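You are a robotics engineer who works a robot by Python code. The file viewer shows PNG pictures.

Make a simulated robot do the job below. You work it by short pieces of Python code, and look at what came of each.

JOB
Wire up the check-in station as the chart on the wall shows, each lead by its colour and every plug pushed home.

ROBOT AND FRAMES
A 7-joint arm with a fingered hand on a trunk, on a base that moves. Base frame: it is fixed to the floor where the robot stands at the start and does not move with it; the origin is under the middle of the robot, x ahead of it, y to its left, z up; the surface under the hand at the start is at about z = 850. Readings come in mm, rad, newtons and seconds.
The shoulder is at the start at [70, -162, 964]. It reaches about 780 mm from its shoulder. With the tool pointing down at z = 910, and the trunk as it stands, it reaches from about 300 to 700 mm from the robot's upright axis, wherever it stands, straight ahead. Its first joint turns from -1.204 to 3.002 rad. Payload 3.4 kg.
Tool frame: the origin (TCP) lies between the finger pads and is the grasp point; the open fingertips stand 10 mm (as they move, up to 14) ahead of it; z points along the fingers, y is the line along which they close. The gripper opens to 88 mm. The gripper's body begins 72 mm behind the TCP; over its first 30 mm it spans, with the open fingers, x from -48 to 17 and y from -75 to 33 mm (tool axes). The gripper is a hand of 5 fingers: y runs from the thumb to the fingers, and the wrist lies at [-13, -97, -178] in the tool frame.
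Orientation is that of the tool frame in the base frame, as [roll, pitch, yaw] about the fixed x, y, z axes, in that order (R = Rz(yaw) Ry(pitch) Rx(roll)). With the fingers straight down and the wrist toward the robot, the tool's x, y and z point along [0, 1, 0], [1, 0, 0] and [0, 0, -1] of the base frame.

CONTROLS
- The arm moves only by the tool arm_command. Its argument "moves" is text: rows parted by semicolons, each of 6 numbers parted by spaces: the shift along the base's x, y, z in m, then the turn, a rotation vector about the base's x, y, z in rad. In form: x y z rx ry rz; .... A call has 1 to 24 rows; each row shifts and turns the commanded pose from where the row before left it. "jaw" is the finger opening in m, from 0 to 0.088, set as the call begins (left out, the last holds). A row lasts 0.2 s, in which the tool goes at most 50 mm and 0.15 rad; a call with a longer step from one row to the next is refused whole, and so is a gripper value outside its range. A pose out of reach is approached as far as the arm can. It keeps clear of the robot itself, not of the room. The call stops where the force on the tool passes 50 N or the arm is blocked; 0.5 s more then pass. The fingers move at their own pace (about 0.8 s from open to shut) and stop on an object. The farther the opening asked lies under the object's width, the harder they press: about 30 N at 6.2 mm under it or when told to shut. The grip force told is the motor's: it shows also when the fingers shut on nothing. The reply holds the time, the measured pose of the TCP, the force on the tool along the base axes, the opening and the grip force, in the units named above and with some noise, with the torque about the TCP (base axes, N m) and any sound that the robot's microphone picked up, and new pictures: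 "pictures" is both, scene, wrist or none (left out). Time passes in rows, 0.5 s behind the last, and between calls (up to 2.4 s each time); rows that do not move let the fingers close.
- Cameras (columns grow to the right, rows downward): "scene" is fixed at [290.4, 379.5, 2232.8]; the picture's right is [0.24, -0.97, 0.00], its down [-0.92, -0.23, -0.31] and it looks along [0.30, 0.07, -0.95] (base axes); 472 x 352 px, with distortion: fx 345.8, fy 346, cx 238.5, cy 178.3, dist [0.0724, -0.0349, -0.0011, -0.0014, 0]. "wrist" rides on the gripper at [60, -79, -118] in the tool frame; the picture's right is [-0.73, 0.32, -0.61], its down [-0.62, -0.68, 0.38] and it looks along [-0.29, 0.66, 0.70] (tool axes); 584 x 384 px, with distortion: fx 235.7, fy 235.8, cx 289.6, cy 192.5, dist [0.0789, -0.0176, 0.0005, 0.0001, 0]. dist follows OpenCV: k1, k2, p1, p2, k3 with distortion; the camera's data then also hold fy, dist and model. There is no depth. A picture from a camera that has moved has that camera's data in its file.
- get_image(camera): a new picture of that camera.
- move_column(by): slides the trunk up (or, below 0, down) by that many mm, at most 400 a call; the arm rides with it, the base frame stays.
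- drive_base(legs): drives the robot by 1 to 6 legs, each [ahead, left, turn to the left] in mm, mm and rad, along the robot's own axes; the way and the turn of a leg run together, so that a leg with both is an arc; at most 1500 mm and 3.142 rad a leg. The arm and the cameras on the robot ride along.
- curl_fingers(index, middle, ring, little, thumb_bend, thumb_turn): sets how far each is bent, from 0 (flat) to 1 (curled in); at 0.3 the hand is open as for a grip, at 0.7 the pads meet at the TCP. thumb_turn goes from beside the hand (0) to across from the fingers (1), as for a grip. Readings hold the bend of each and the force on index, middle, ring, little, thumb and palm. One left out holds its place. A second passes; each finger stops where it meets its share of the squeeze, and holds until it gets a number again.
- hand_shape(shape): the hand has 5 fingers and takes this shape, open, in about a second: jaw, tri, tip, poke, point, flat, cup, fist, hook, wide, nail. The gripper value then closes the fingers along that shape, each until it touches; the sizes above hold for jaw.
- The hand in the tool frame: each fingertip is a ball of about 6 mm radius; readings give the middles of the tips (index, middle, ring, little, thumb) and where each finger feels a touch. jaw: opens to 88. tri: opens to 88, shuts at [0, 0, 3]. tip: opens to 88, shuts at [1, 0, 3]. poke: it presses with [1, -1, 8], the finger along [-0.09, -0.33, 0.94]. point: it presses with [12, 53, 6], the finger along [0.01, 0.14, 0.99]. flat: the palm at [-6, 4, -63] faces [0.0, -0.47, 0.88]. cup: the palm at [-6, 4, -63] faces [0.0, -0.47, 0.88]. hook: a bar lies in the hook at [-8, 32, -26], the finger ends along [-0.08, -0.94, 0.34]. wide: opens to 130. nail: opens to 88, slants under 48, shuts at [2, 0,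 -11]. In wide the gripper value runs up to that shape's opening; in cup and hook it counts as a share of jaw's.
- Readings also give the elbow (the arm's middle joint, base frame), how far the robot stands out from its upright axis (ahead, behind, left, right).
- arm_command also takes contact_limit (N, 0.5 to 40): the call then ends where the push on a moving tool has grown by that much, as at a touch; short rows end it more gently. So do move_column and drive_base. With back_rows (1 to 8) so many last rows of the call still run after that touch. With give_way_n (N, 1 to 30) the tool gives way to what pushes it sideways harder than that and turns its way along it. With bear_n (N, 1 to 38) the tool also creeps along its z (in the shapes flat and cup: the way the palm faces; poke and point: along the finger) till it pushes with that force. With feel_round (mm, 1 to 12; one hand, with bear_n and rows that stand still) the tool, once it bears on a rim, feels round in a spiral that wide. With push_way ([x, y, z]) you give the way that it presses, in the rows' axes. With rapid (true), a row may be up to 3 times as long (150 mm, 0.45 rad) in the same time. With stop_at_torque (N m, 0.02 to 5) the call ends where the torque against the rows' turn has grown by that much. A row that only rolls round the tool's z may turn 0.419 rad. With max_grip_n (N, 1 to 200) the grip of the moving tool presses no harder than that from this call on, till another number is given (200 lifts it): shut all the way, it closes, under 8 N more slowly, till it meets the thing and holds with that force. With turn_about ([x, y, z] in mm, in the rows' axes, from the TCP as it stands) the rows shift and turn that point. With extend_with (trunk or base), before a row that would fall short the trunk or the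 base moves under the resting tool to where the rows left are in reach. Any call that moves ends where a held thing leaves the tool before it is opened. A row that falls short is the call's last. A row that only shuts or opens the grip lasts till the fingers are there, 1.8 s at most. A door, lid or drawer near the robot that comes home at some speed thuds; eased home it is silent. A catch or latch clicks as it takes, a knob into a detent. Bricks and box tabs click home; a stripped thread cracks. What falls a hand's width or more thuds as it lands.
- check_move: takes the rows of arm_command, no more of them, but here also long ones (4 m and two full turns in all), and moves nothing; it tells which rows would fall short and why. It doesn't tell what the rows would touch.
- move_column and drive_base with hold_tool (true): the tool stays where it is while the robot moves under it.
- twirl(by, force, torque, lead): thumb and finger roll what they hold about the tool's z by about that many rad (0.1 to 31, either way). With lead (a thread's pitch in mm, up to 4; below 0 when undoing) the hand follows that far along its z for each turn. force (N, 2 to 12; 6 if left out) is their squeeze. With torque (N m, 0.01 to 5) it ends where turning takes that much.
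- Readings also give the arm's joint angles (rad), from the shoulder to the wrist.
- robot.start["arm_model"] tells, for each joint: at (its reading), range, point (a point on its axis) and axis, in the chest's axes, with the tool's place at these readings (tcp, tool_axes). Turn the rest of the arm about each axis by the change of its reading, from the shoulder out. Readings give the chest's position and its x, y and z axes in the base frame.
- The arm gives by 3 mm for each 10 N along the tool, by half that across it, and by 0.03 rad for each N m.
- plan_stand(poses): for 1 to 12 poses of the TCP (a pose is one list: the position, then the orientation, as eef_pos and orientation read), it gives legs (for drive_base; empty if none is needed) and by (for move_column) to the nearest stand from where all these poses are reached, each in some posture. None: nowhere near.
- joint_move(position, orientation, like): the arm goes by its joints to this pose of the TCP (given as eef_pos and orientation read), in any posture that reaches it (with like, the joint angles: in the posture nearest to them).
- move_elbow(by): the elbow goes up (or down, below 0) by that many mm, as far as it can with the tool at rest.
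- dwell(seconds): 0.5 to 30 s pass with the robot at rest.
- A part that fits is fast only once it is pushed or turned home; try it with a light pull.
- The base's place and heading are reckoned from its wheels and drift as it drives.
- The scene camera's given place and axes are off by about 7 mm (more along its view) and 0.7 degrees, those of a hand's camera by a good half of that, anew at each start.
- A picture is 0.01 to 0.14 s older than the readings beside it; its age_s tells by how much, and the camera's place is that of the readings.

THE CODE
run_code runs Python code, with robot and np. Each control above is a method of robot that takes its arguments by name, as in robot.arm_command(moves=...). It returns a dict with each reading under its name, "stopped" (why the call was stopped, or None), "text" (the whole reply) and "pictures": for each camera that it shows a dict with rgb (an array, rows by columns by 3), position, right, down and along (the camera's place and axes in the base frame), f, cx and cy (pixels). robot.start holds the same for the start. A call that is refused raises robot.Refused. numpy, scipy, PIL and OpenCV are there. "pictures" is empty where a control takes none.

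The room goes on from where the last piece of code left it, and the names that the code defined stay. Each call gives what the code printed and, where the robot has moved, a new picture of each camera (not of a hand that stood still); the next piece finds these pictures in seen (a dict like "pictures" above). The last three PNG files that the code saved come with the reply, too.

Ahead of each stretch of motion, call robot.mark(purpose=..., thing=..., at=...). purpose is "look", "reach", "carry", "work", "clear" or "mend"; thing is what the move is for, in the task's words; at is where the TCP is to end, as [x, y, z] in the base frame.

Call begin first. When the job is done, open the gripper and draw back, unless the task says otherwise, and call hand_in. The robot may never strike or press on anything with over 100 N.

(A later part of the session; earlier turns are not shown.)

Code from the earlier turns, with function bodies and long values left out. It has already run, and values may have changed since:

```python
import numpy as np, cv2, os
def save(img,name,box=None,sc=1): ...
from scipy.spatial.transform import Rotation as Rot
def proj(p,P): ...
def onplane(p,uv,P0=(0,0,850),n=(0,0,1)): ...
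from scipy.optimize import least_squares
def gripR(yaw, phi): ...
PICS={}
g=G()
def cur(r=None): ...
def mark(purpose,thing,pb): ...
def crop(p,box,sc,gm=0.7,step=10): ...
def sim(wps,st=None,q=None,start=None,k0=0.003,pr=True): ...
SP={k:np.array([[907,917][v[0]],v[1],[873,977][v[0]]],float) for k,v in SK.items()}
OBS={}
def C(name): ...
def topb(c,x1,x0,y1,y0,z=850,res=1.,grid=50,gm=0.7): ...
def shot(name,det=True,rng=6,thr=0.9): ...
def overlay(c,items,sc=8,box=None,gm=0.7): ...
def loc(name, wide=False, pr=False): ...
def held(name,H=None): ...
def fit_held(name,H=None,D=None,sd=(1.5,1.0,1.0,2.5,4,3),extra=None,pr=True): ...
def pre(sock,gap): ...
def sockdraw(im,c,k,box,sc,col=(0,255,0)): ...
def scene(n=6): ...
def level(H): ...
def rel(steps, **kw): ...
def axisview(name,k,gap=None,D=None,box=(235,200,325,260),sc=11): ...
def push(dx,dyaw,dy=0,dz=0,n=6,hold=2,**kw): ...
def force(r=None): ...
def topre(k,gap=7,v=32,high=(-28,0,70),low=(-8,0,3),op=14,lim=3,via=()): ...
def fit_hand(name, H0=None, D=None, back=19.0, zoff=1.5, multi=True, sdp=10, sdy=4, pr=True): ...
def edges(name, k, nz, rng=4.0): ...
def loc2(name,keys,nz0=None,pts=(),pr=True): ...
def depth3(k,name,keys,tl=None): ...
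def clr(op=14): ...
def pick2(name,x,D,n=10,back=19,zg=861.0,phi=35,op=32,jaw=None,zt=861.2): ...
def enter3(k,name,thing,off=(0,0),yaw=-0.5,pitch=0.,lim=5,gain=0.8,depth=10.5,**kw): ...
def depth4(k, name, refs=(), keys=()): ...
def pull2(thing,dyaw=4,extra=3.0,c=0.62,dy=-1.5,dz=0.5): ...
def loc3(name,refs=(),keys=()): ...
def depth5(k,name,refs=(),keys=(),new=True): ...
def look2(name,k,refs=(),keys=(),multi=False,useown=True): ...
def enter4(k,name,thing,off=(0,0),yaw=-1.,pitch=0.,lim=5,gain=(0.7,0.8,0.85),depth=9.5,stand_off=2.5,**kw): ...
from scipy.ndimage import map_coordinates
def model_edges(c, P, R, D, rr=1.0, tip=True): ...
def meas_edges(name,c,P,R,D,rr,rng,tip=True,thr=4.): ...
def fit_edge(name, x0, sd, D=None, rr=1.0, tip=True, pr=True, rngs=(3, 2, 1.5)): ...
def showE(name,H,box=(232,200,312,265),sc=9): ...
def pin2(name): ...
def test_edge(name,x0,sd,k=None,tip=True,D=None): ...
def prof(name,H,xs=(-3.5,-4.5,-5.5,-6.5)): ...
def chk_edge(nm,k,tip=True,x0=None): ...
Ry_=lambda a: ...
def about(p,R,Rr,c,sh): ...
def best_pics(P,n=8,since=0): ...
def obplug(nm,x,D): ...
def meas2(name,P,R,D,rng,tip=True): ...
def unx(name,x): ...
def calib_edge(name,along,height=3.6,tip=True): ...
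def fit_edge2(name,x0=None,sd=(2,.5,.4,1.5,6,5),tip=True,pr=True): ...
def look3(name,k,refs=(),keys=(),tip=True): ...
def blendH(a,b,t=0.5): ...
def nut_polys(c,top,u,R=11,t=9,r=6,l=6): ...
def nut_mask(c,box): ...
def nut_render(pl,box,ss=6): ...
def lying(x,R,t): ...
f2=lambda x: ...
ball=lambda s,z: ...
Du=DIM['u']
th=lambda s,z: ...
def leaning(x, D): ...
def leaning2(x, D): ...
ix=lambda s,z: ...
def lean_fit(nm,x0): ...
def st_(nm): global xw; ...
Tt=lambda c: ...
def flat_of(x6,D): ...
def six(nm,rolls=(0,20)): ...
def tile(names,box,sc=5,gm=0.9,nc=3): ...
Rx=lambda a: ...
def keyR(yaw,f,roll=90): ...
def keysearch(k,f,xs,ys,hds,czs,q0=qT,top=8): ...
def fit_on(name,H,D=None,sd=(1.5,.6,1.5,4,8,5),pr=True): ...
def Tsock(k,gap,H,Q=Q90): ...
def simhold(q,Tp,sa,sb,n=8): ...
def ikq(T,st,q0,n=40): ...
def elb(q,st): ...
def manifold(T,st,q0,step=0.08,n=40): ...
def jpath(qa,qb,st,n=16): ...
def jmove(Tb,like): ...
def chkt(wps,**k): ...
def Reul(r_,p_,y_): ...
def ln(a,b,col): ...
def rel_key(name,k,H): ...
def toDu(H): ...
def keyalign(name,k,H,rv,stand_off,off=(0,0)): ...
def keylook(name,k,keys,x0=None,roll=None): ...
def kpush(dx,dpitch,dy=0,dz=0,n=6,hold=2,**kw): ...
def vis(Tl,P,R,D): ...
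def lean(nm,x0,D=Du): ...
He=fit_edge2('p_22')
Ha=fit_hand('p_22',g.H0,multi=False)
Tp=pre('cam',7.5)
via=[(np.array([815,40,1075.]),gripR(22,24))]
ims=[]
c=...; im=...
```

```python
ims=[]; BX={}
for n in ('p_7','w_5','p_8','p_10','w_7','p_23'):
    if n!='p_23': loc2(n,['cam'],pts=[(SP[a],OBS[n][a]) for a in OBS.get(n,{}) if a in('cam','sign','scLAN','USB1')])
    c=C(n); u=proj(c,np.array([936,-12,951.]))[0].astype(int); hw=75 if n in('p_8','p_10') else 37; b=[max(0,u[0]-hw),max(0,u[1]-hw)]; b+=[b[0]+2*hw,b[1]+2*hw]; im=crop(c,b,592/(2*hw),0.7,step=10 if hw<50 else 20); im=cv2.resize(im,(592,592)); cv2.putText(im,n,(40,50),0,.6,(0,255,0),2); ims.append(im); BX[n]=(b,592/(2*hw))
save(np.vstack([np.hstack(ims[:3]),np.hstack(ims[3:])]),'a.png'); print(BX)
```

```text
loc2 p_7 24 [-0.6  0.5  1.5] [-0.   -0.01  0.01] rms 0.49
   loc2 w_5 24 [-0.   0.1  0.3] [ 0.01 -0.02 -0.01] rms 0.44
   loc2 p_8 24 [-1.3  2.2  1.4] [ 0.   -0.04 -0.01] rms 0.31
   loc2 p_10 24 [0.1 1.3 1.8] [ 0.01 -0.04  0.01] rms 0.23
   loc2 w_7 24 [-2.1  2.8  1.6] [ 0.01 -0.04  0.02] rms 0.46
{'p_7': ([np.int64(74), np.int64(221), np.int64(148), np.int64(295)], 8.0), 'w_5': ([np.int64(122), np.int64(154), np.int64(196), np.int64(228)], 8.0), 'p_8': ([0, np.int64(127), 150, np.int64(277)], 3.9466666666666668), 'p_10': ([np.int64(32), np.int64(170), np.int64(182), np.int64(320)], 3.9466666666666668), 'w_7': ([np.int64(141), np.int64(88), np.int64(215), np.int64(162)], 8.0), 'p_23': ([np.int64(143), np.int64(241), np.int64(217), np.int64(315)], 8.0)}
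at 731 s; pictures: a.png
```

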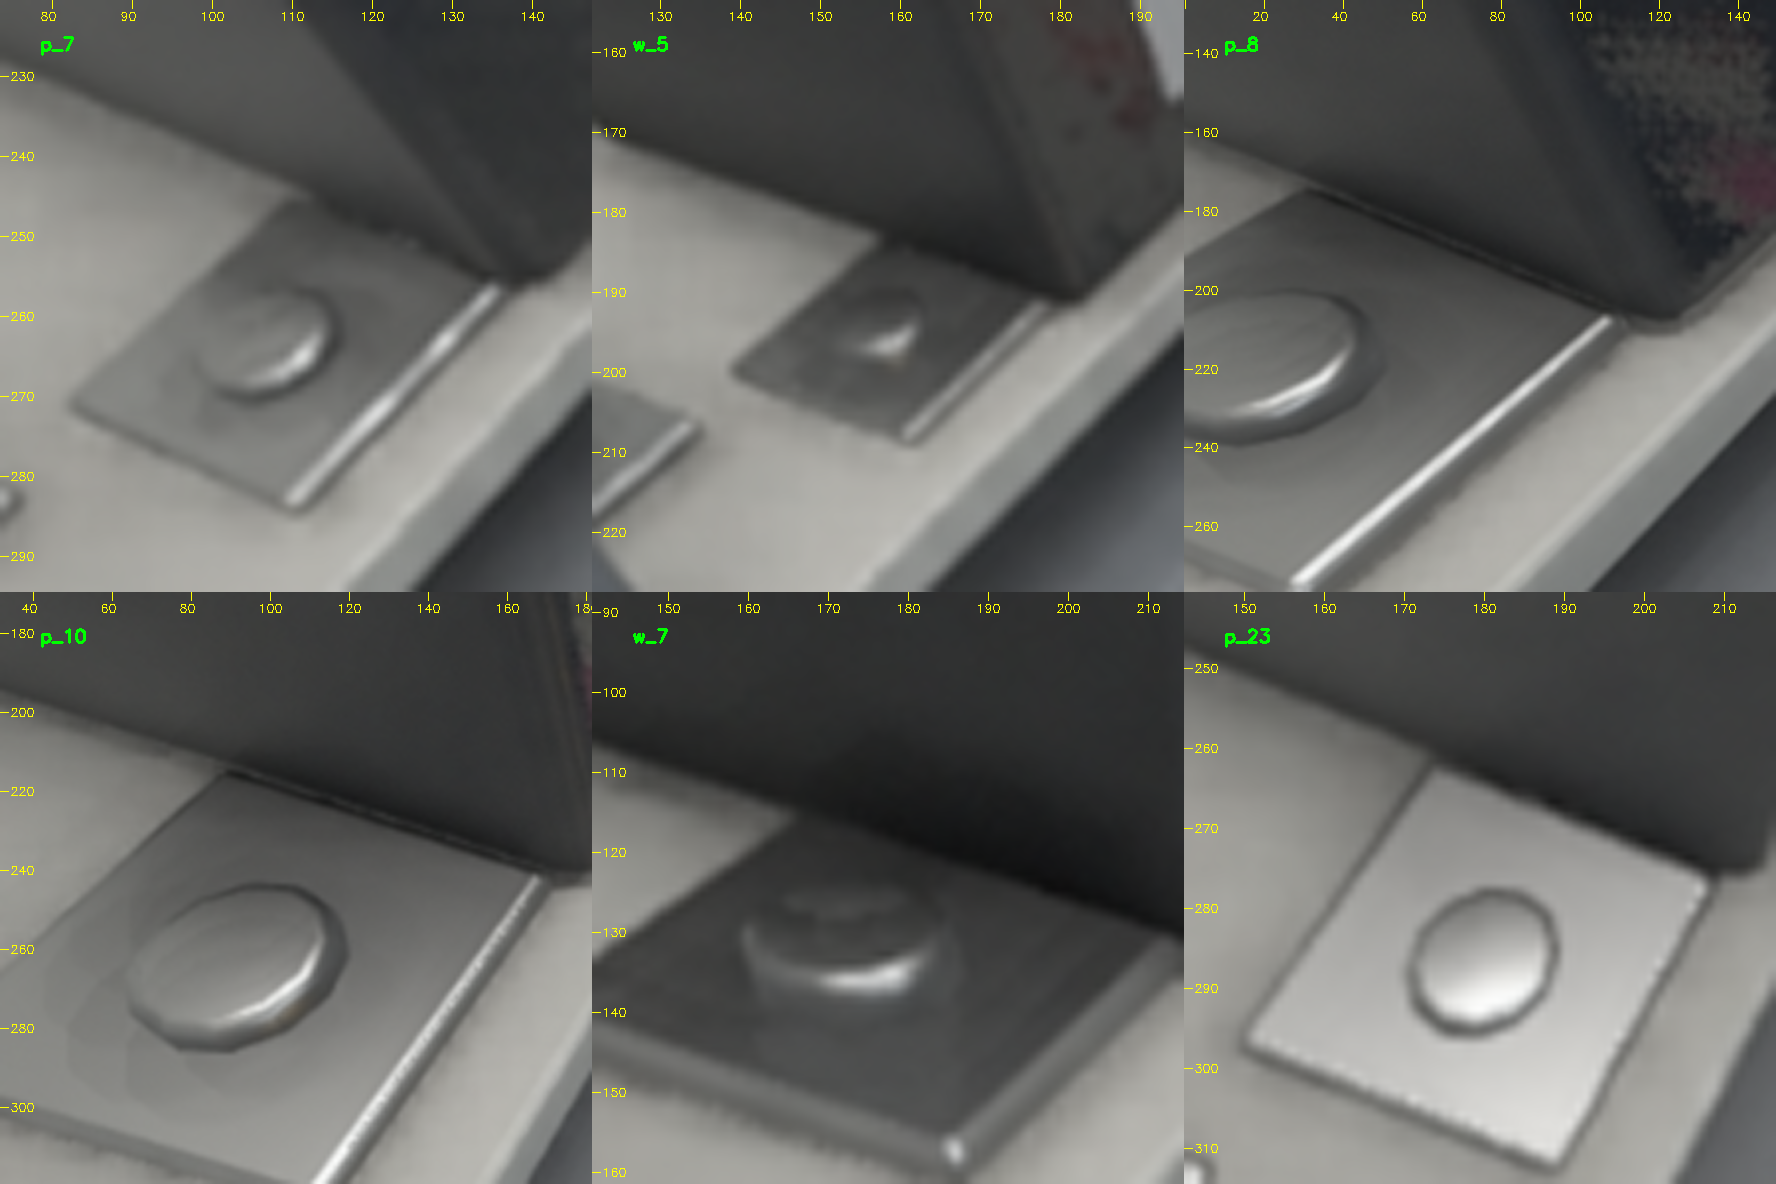

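```python
LM={'fl':{'p_7':(110,282.7),'w_5':(160.8,207.6),'p_8':(27.8,274),'w_7':(185.7,157.3)},'sc':{'p_7':(106.3,262.6),'w_5':(156.3,193.8),'p_10':(90.5,261.5),'w_7':(171.5,129.3)},'rl':{'p_7':(82.6,270.7),'w_5':(139.3,199.6)},'fi':{'p_7':(135.0,256.5),'p_8':(107.3,207.3),'p_10':(168,241.7),'w_5':(177.2,191.3)}}
U={'fl':(188.8,311.7),'sc':(179.9,286.4),'rl':(150.6,296.5),'fi':(208.4,277.0)}
def tri(d,z=None):
    f=lambda X:np.r_[np.concatenate([proj(C(n),X)[0]-u for n,u in d.items()]),[] if z is None else [(X[2]-z)*3]]
    s=least_squares(f,[930,-10,951.]); return s.x,np.abs(s.fun).max()
for mode in ('edges','centres'):
    if mode=='centres':
        for n in ('p_7','w_5','p_8','p_10','w_7'):
            if 'cam' not in OBS[n]: OBS[n]['cam']=proj(C(n),SP['cam'])[0]
            loc(n,pr=True)
    X={k:tri(d) for k,d in LM.items()}; X['rl']=tri(LM['rl'],X['fl'][0][2]); print(mode,{k:(v[0].round(1).tolist(),round(v[1],1)) for k,v in X.items()})
    PICS['p_23']['nz']=np.zeros(6); print('  resid',{k:(proj(C('p_23'),X[k][0])[0]-U[k]).round(1).tolist() for k in U})
    pts=[(X[k][0],np.array(U[k])) for k in U]; loc2('p_23',[],pts=pts); P,R=held('p_23',g.Ha); print('   tip-sock',(P+R[:,0]*8.6-SP['cam']).round(1))
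PICS['p_23']['nz']=np.zeros(6); loc3('p_23',refs=(('USB2',Du),)); P,R=held('p_23',g.Ha); print('   tip-sock',(P+R[:,0]*8.6-SP['cam']).round(1))
```

```text
edges {'fl': ([924.3, 1.8, 948.5], np.float64(2.3)), 'sc': ([936.0, -7.4, 951.5], np.float64(1.6)), 'rl': ([946.8, 0.6, 948.5], np.float64(0.3)), 'fi': ([925.0, -19.2, 947.5], np.float64(1.5))}
  resid {'fl': [-3.0, 0.6], 'sc': [-4.0, -0.4], 'rl': [-2.6, -1.7], 'fi': [-3.7, -0.8]}
   loc2 p_23 0 [ 1.7  0.3 -0.2] [-0.01  0.03 -0.  ] rms 1.10
   tip-sock [-3.9  0.1 -0.8]
   loc p_7 [0.  0.1 0.4] [ 0.05  0.02 -0.02] rms 0.26
   loc w_5 [0.1 0.1 0.2] [ 0.02 -0.04 -0.01] rms 0.41
   loc p_8 [0.2 0.1 0. ] [-0.    0.   -0.01] rms 0.03
   loc p_10 [ 0.6 -0.2  0.7] [ 0.02  0.02 -0.01] rms 0.1
   loc w_7 [-0.6 -0.3  0.3] [ 0.02 -0.    0.03] rms 0.13
centres {'fl': ([924.8, 0.0, 948.4], np.float64(0.3)), 'sc': ([935.6, -8.4, 952.3], np.float64(0.7)), 'rl': ([946.8, 0.4, 948.4], np.float64(0.2)), 'fi': ([924.9, -20.1, 948.3], np.float64(0.6))}
  resid {'fl': [-2.1, -3.1], 'sc': [-2.1, -2.0], 'rl': [-2.3, -2.2], 'fi': [-2.7, -2.5]}
   loc2 p_23 0 [ 1.7 -0.7 -0. ] [ 0.02  0.03 -0.02] rms 0.53
   tip-sock [-3.9 -0.9 -0.6]
   loc2 p_23 0 [ 1.7 -1.2  0.1] [ 0.04  0.05 -0.01] rms 0.47
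   tip-sock [-3.8 -1.5 -0.4]
at 731 s; pictures: none, as the robot has not moved
```

```python
loc2('p_23',[],pts=pts); PICS['p_23']['nz'][1]=-0.9; ptsC=pts
g.H=blendH(g.Ha,g.He)
enter4('cam','p_23','pink lead: plug into CAMERA USB',off=(0.6,-0.1),yaw=-1.4,lim=4.5,gain=(0,.7,.9),depth=7,stand_off=3.5)
shot('p_24',det=False); save(crop(C('p_24'),(140,195,320,320),6,0.7),'a.png')
```

```text
loc2 p_23 0 [ 1.7 -0.7 -0. ] [ 0.02  0.03 -0.02] rms 0.53
   corr [4.  2.1 0.4] [0.  1.6 2.6]
t 732.8 tcp [894.7 -53.2 976.2] yaw/tilt/roll [0.0, 17.8, -1.1] F [-2.8 -0.2  0.7] w 12.8 gf 17.4 q [ 0.84  1.55 -1.44  1.    1.08 -1.08  2.28] stop: stopped in row 9: the force on the tool changed by as much as was asked; the commanded pose now lies on the row's line, as far along as the tool got
     touch: [[-0.3, 8.8, 3.0], -, -, -, [-1.2, -8.1, 1.8]]
     joints allow a turn about the tool's z of: [0.524, -1.222]
     stops so far: 1, the hardest at 54 N
     stopped in row 9: the force on the tool changed by as much as was asked; the commanded pose now lies on the row's line, as far along as the tool got
    [16.7, 0.0, 0.1, 0.1, 16.3, 0.0] [0.0, 12.1, 2.6] [-1.6, -11.4, 1.3]
at 733 s; pictures: scene, wrist, a.png
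```

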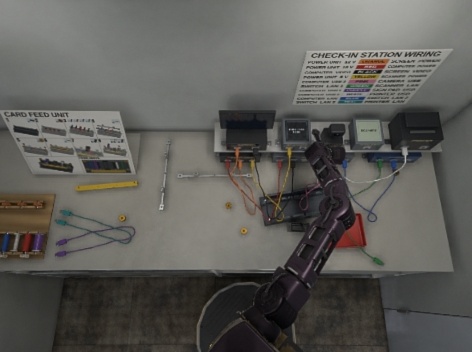

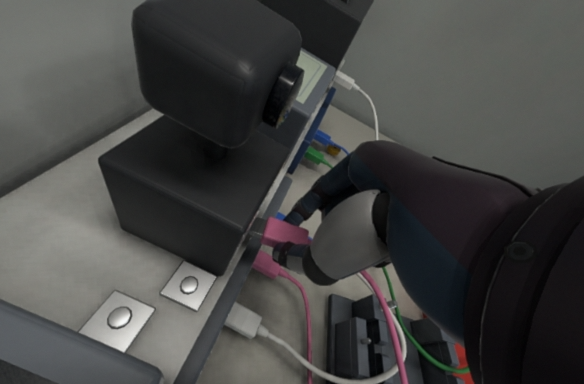

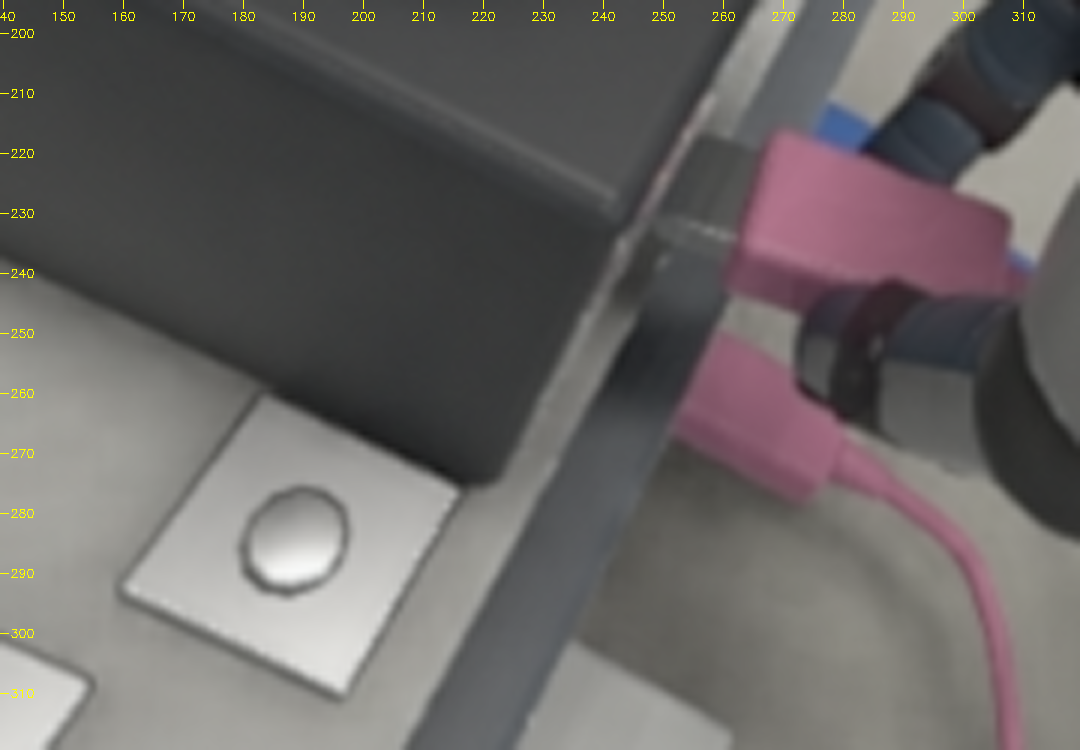

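```python
def track_pts(ref,name,pts,hw=7,rng=6):
    # follow landmark patches from one picture to another by the known motion
    out=[]; A=PICS[ref]['rgb'].mean(2).astype(np.float32); B=PICS[name]['rgb'].mean(2).astype(np.float32); cr=C(ref); PICS[name]['nz']=PICS[ref]['nz'].copy(); cn=C(name)
    for X,u in pts:
        gy,gx=np.mgrid[-hw:hw+1,-hw:hw+1]; un=proj(cn,X)[0]; uv=np.c_[un[0]+gx.ravel(),un[1]+gy.ravel()]
        W=onplane(cn,uv,X[2]); ur=proj(cr,W)+(u-proj(cr,X)[0]); Tm=map_coordinates(A,[ur[:,1],ur[:,0]],order=1); Tm=(Tm-Tm.mean())/Tm.std()
        def f(d):
            v=map_coordinates(B,[uv[:,1]+d[1],uv[:,0]+d[0]],order=1); return (v-v.mean())/v.std()-Tm
        d0=min(((np.sum(f((a,b))**2),a,b) for a in range(-rng,rng+1) for b in range(-rng,rng+1)))[1:]; s=least_squares(f,np.array(d0,float)+.01,diff_step=None,x_scale=1.)
        if np.mean(s.fun**2)<0.4: out.append((X,un+s.x))
    return out
pt=track_pts('p_23','p_24',ptsC); print([p[1].round(1) for p in pt]); loc2('p_24',[],pts=pt)
Ha=fit_hand('p_24',g.H0,multi=False); He=fit_edge2('p_24')
for H_ in (Ha,He):
    P,R=held('p_24',H_); print((P+R[:,0]*8.6-SP['cam']).round(1),Rot.from_matrix(R).as_euler('xyz',degrees=True).round(1))
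print('pinch',(pin2('p_24')-SP['cam']).round(1))
box=(225,195,320,265); im=overlay(C('p_24'),[held('p_24',Ha)+(Du,)],sc=9,box=box); sockdraw(im,C('p_24'),'cam',box,9); save(np.hstack([im,showE('p_24',He,box=box)]),'a.png')
```

```text
[array([196.3, 309.9]), array([188.6, 284.3]), array([160.2, 292.7]), array([216.3, 276.5])]
   loc2 p_24 0 [ 2.  -1.  -0.1] [ 0.02  0.03 -0.02] rms 0.62
   hand: pinch in plug [-16.3  -0.5   3.4] rpy [  1.8 -22.9   5.8] line 5.0 rms 0.93
   edge2 p_24 16 [-16.8   0.5   3.2   1.3 -17.2   2.5] +- [0.2 0.5 0.4 1.5 3.7 1.9] med 0.14 px
[0.1 4.6 1.5] [ 2.5 -5.8  5.5]
[ 0.6  2.2 -0.8] [ 1.1 -0.1  2.5]
pinch [-24.8   1.5   2.4]
at 733 s; pictures: a.png
```

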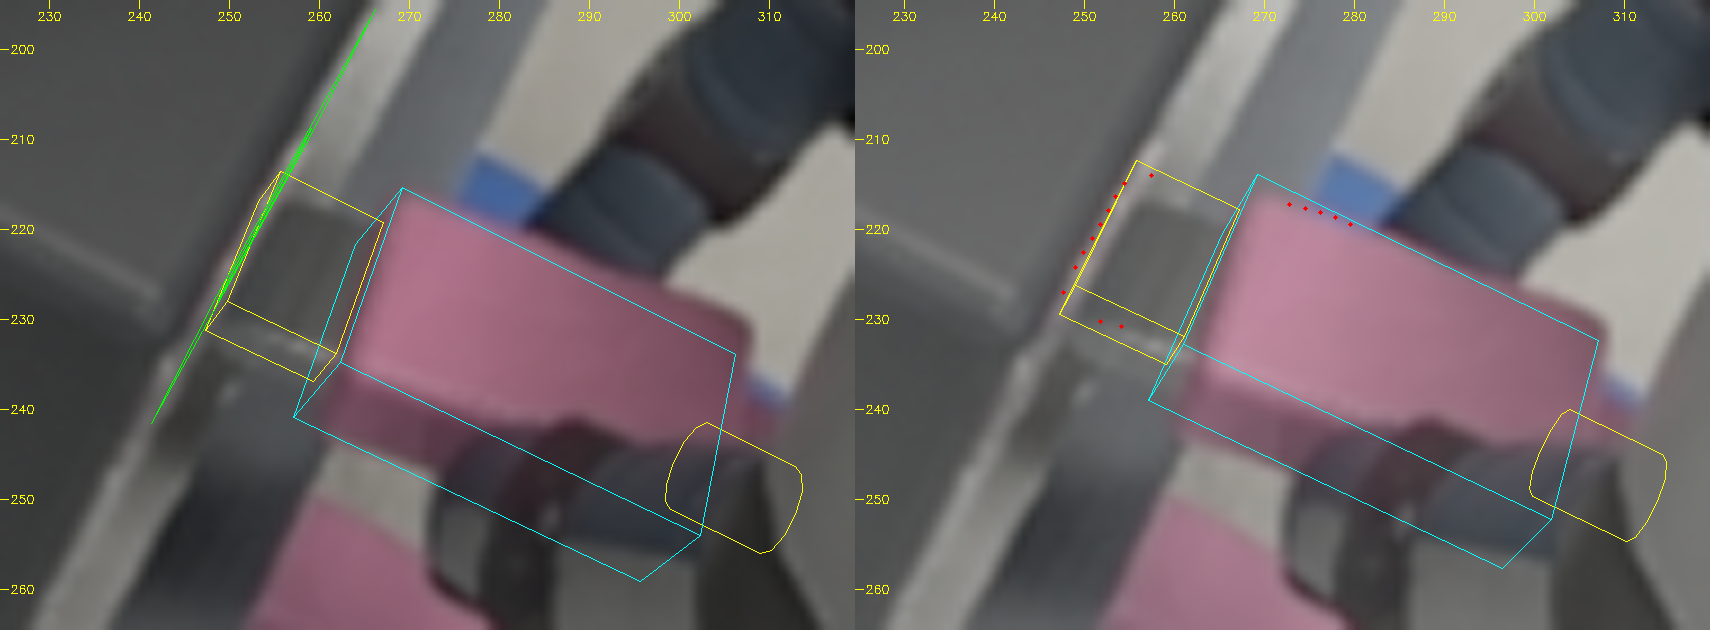

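```python
mark('mend','pink lead: plug into CAMERA USB',cur()[0]+[-5,-1,0])
r=rel([(-2.5,0,0),(-2.5,-0.5,0),(-1,-0.5,0),(0,0,0),(0,0,0)],jaw=0.0,max_grip_n=14)
shot('p_25',det=False); pt=track_pts('p_23','p_25',ptsC); loc2('p_25',[],pts=pt)
def both(name,k,H0=None,x0=None):
    Ha=fit_hand(name,H0 or g.H0,multi=False); He=fit_edge2(name,x0=x0); g.Ha,g.He=Ha,He
    for H_ in (Ha,He):
        P,R=held(name,H_); d=P+R[:,0]*g.D['tl']-SP[k]; print('   tip-sock',d.round(1),'normal %.1f'%(0.862*d[1]-0.507*d[2]),Rot.from_matrix(R).as_euler('xyz',degrees=True).round(1))
    print('   pinch',(pin2(name)-SP[k]).round(1))
    box=(225,195,320,265); im=overlay(C(name),[held(name,Ha)+(g.D,)],sc=9,box=box); sockdraw(im,C(name),k,box,9); save(np.hstack([im,showE(name,He,box=box)]),'a.png')
both('p_25','cam',x0=[-16.5,1,3,.5,-18,3])
```

```text
t 734.6 tcp [888.8 -55.  975.9] yaw/tilt/roll [0.1, 17.9, -1.0] F [ 0.2 -0.  -0.3] w 16.3 gf 6.3 q [ 0.83  1.57 -1.45  1.06  1.07 -1.08  2.32] stop: None
     mean force: [0.09, -0.13, -0.11]
     touch: [[0.7, 8.2, 3.7], -, -, -, [1.2, -9.1, 1.8]]
     joints allow a turn about the tool's z of: [0.524, -1.396]
     stops so far: 1, the hardest at 54 N
    [5.6, 0.0, 0.0, 0.1, 5.6, 0.1] [0.0, 10.9, 2.8] [1.8, -13.9, 2.1]
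   loc2 p_25 0 [ 1.8 -0.  -0. ] [ 0.    0.03 -0.03] rms 0.56
   hand: pinch in plug [-16.4   0.6   2. ] rpy [  1.9 -18.7   1. ] line -2.5 rms 0.96
   edge2 p_25 10 [-17.    1.4   2.7   0.1 -22.4   2.4] +- [2.  0.5 0.5 1.9 5.6 3.8] med 0.10 px
   tip-sock [-3.8  2.7  0.8] normal 1.9 [ 1.2 -1.7  1.1]
   tip-sock [-3.   2.4  1.7] normal 1.2 [-0.2 -5.4  2.4]
   pinch [-28.9   3.3   2. ]
at 735 s; pictures: scene, wrist, a.png
```

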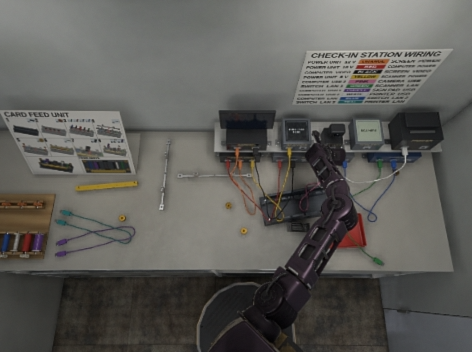

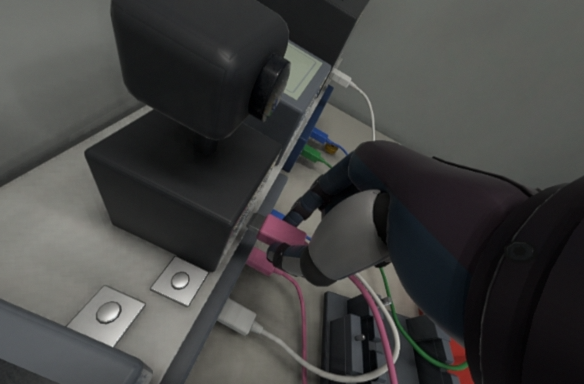

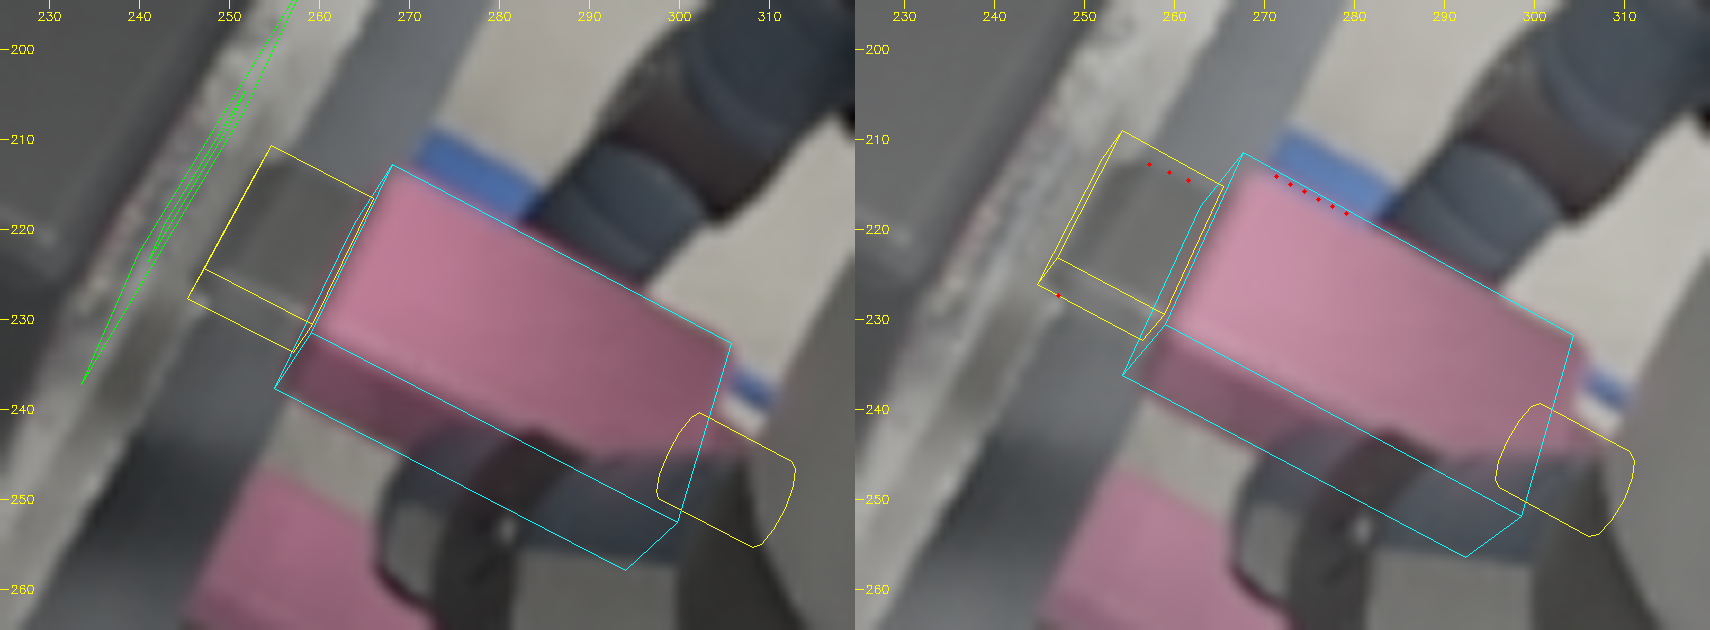

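```python
g.H=blendH(g.Ha,g.He,0.35)
enter4('cam','p_25','pink lead: plug into CAMERA USB',off=(-0.2,-0.1),yaw=-1.0,pitch=-1.5,lim=4.5,gain=(0,.7,.9),depth=7,stand_off=3.5)
shot('p_26',det=False); pt=track_pts('p_23','p_26',ptsC); loc2('p_26',[],pts=pt)
H=fit_held('p_26',g.H,D=dict(g.D,tl=2),sd=(2,.6,.8,2,4,3),pr=False); Pn,Rn=held('p_26',H); print('depth %.1f'%(8.6-(SP['cam'][0]-Pn[0])),(Pn+Rn[:,0]*8.6-SP['cam']).round(1),Rot.from_matrix(Rn).as_euler('xyz',degrees=True).round(1),(pin2('p_26')-SP['cam']).round(1))
save(axisview('p_26','cam',SP['cam'][0]-Pn[0],box=(225,195,320,265),sc=9),'a.png')
```

```text
corr [ 3.5 -2.8 -1.2] [ 0.   1.  -2.3]
t 737.0 tcp [896.8 -57.4 975.4] yaw/tilt/roll [-2.1, 16.7, -0.7] F [-4.5  0.6 -0.3] w 12.1 gf 12.5 q [ 0.85  1.51 -1.43  0.93  1.1  -1.11  2.24] stop: stopped in row 9: the force on the tool changed by as much as was asked; the commanded pose now lies on the row's line, as far along as the tool got
     touch: [[0.1, 7.7, 2.9], -, -, -, [-0.8, -9.6, 1.4]]
     joints allow a turn about the tool's z of: [0.349, -1.396]
     stops so far: 1, the hardest at 54 N
     stopped in row 9: the force on the tool changed by as much as was asked; the commanded pose now lies on the row's line, as far along as the tool got
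    [10.8, 0.0, 0.0, 0.1, 10.9, 0.1] [0.4, 10.4, 3.9] [-0.3, -13.4, 2.7]
   loc2 p_26 0 [ 1.6 -0.3 -0.3] [ 0.01  0.03 -0.02] rms 0.70
depth 1.4 [ 1.4  0.2 -0.2] [ 0.7 -0.8  2.7] [-21.9   0.4   0.7]
at 737 s; pictures: scene, wrist, a.png
```

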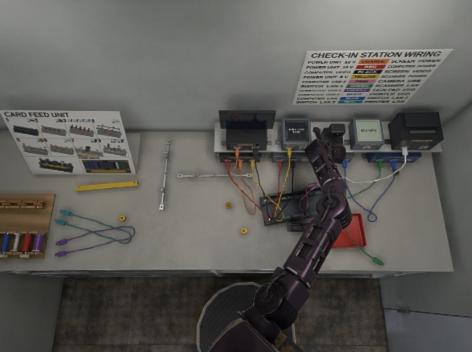

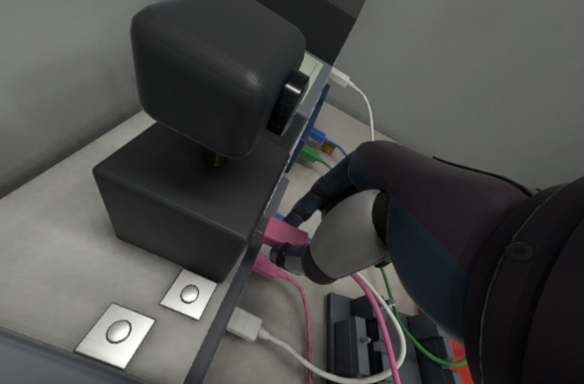

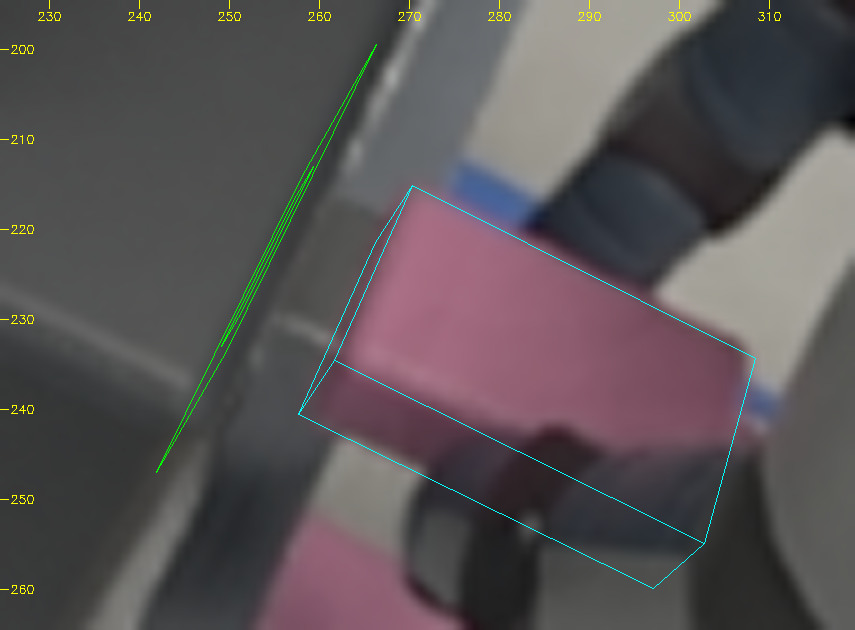

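```python
mark('work','pink lead: push plug home in CAMERA USB',cur()[0]+[7,0,0])
r=push(11.8,-3.5,dy=0.8,dz=-0.3,n=7,hold=2,contact_limit=14,max_grip_n=15,jaw=0.0); print(force().round(1))
```

```text
t 739.0 tcp [905.8 -55.6 978. ] yaw/tilt/roll [-5.7, 16.6, -0.9] F [-9.9  0.1 -0.2] w 11.3 gf 14.7 q [ 0.89  1.43 -1.4   0.77  1.1  -1.16  2.19] stop: None
     mean force: [-10.85, -2.1, -0.03]
     touch: [[0.2, 7.6, 3.1], -, -, -, [-2.7, -7.9, 1.2]]
     joints allow a turn about the tool's z of: [0.175, -1.396]
     heard: snap
     stops so far: 1, the hardest at 54 N
    [13.3, 0.0, 0.0, 0.0, 14.0, 0.0] [-0.1, 11.2, 2.4] [-2.6, -12.5, 2.0] M [0.008 0.039 0.01 ]
   pinch [905.2 -54.9 975.5] line 0.3
[-11.    0.2  -0. ]
at 739 s; pictures: scene, wrist
```

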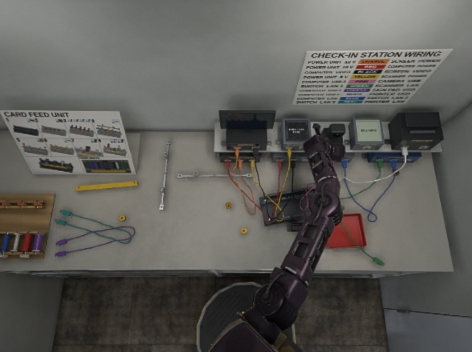

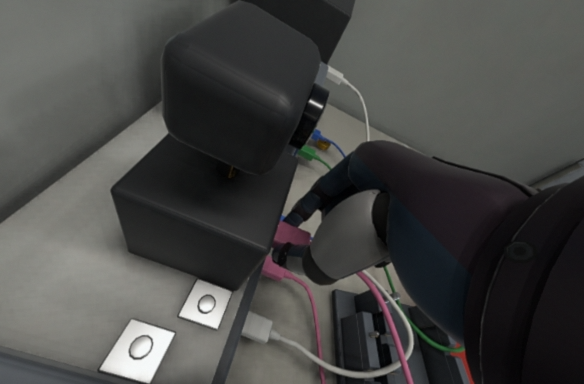

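```python
pull2('pink lead at CAMERA USB',dyaw=3.5,extra=3,dy=-1.0,dz=-0.3)
shot('p_27',det=False); save(crop(C('p_27'),(225,195,320,265),9),'a.png')
```

```text
t 740.7 tcp [899.2 -56.5 975.5] yaw/tilt/roll [-2.2, 16.7, -0.9] F [2.  1.3 0. ] w 11.5 gf 6.7 q [ 0.85  1.5  -1.42  0.92  1.1  -1.12  2.23] stop: None
     mean force: [1.57, -0.22, -0.69]
     touch: [[4.0, 7.9, 2.8], -, -, -, [2.4, -8.6, 3.0]]
     joints allow a turn about the tool's z of: [0.349, -1.396]
     stops so far: 1, the hardest at 54 N
    [11.5, 0.1, 0.0, 0.1, 11.6, 0.1] [3.7, 10.5, 3.7] [2.6, -12.5, 2.1] M [0.006 0.029 0.04 ]
   pinch [903.1 -55.7 973.6] line 1.5
   PULL [ 1.5 -0.5 -0.7] pinch moved -2.0
at 741 s; pictures: scene, wrist, a.png
```

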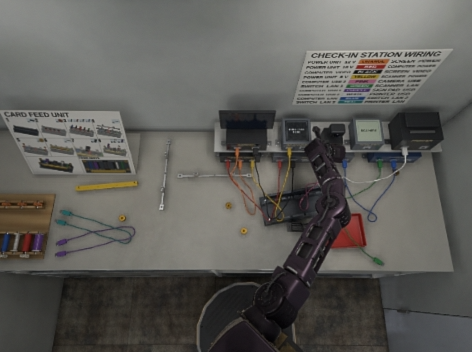

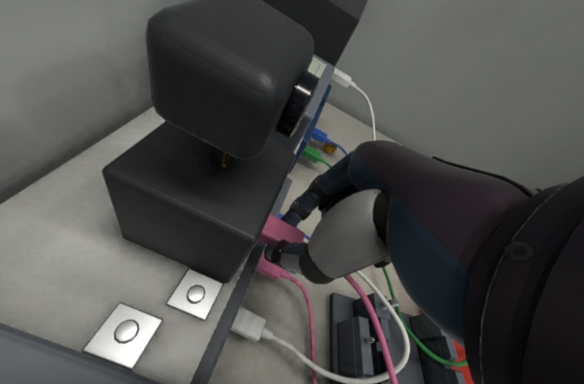

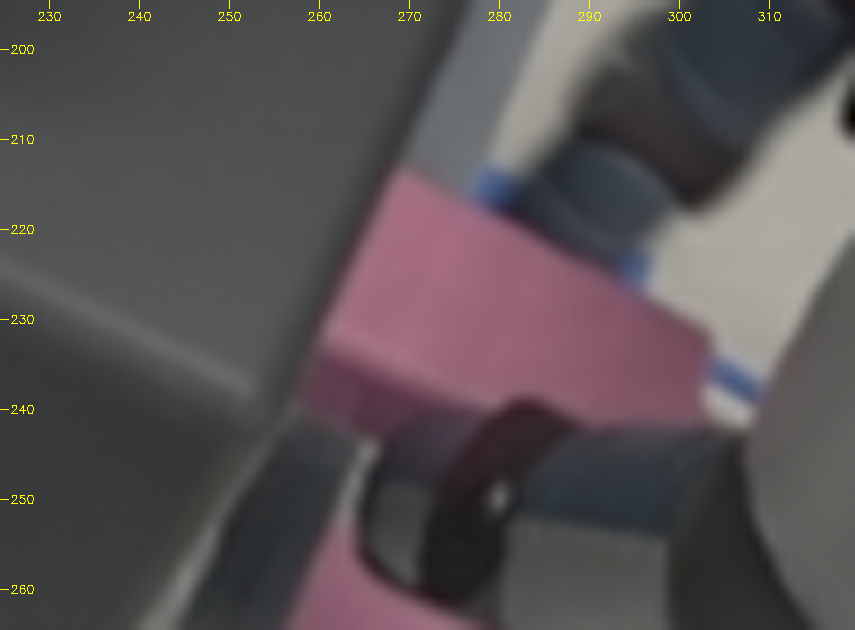

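```python
sc=scene(4); save(topb(sc,900,460,1150,560,res=0.4),'a.png')
print(best_pics(np.array([600,850,853.]),n=12))
```

```text
[(536, 'w_2', 538.2, [55.0, 146.0]), (550, 'w_2_g', 541.6, [41.0, 113.0]), (1065, 'b1a', 181.2, [245.0, 50.0]), (1130, 'b1a_g', 184.3, [259.0, 31.0]), (1561, 'o1b', 242.3, [519.0, 102.0]), (1730, 'o1b_g', 245.0, [551.0, 93.0]), (2219, 'w_42', 676.9, [341.0, 337.0]), (3008, 'w_43', 679.4, [326.0, 351.0]), (3123, 'w_51', 696.6, [332.0, 342.0]), (3595, 'w_46', 686.0, [308.0, 357.0]), (3601, 'w_50', 692.3, [309.0, 359.0]), (3603, 'w_47', 687.6, [309.0, 358.0])]
at 741 s; pictures: a.png
```

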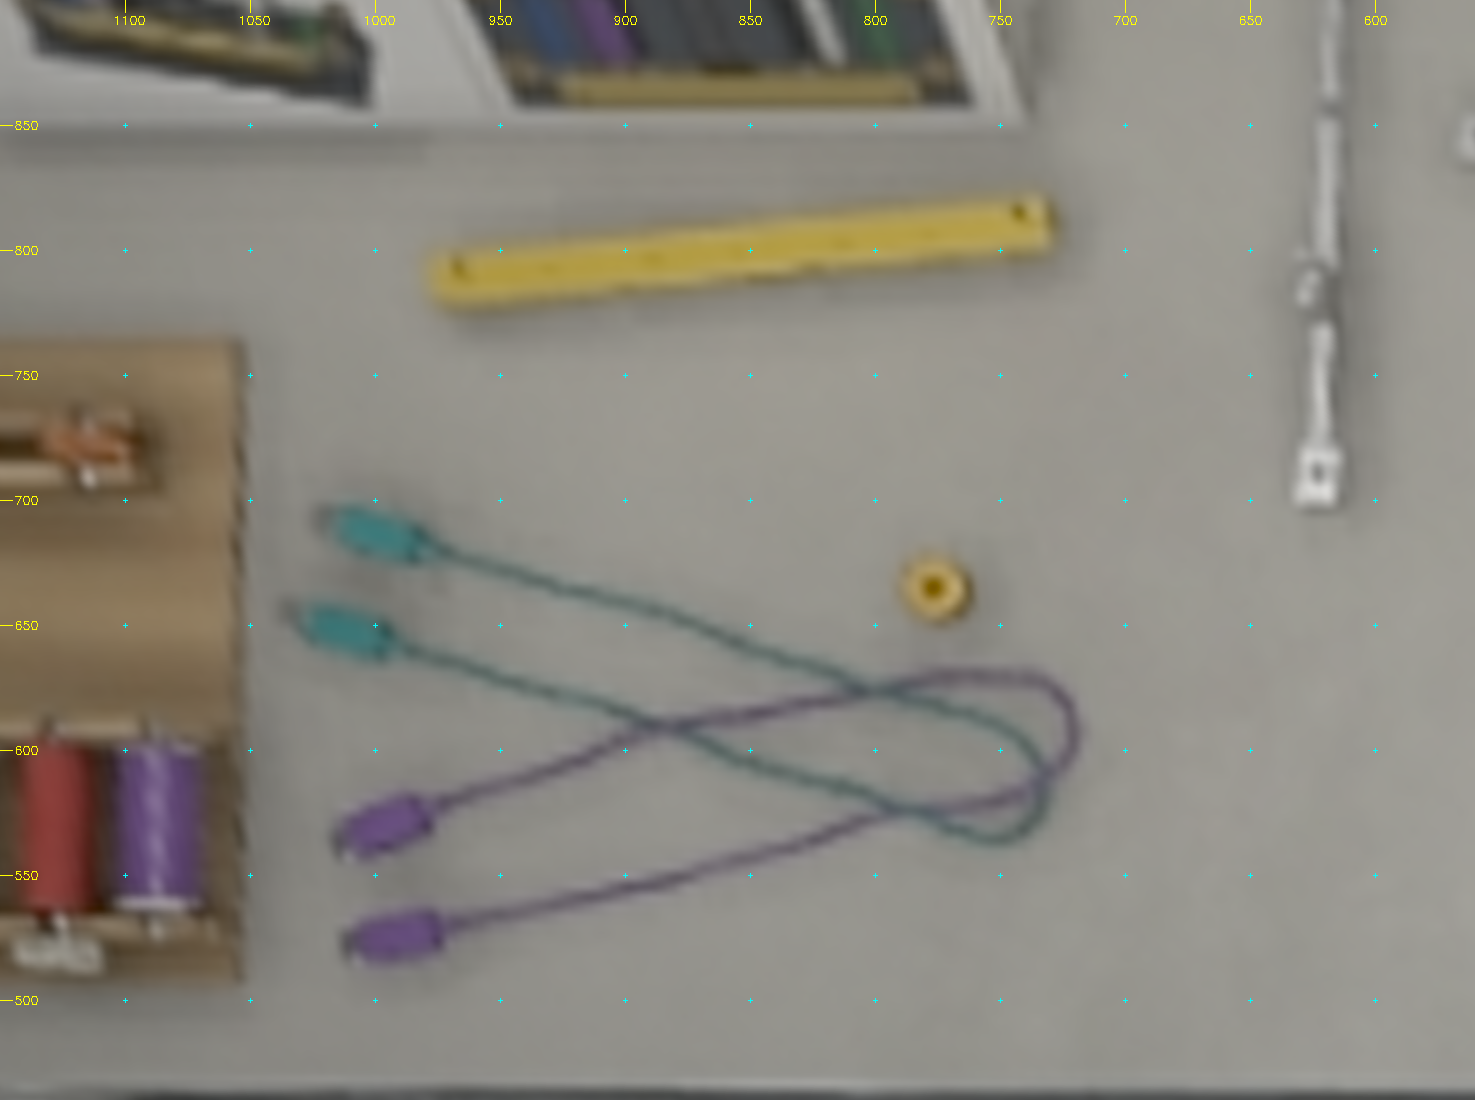

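```python
ims=[]
for n in ('w_2','w_2_g','w_1'):
    ims.append(topb(C(n),700,520,930,690,z=854,res=0.33,gm=0.6))
save(np.vstack([np.hstack(ims[:2]),np.hstack([ims[2],ims[2]*0])]),'a.png')
save(np.hstack([crop(C('w_2'),(0,90,150,260),6,.6),crop(C('w_2_g'),(0,60,150,230),6,.6)]),'b.png')
```

```text
at 741 s; pictures: a.png, b.png
```

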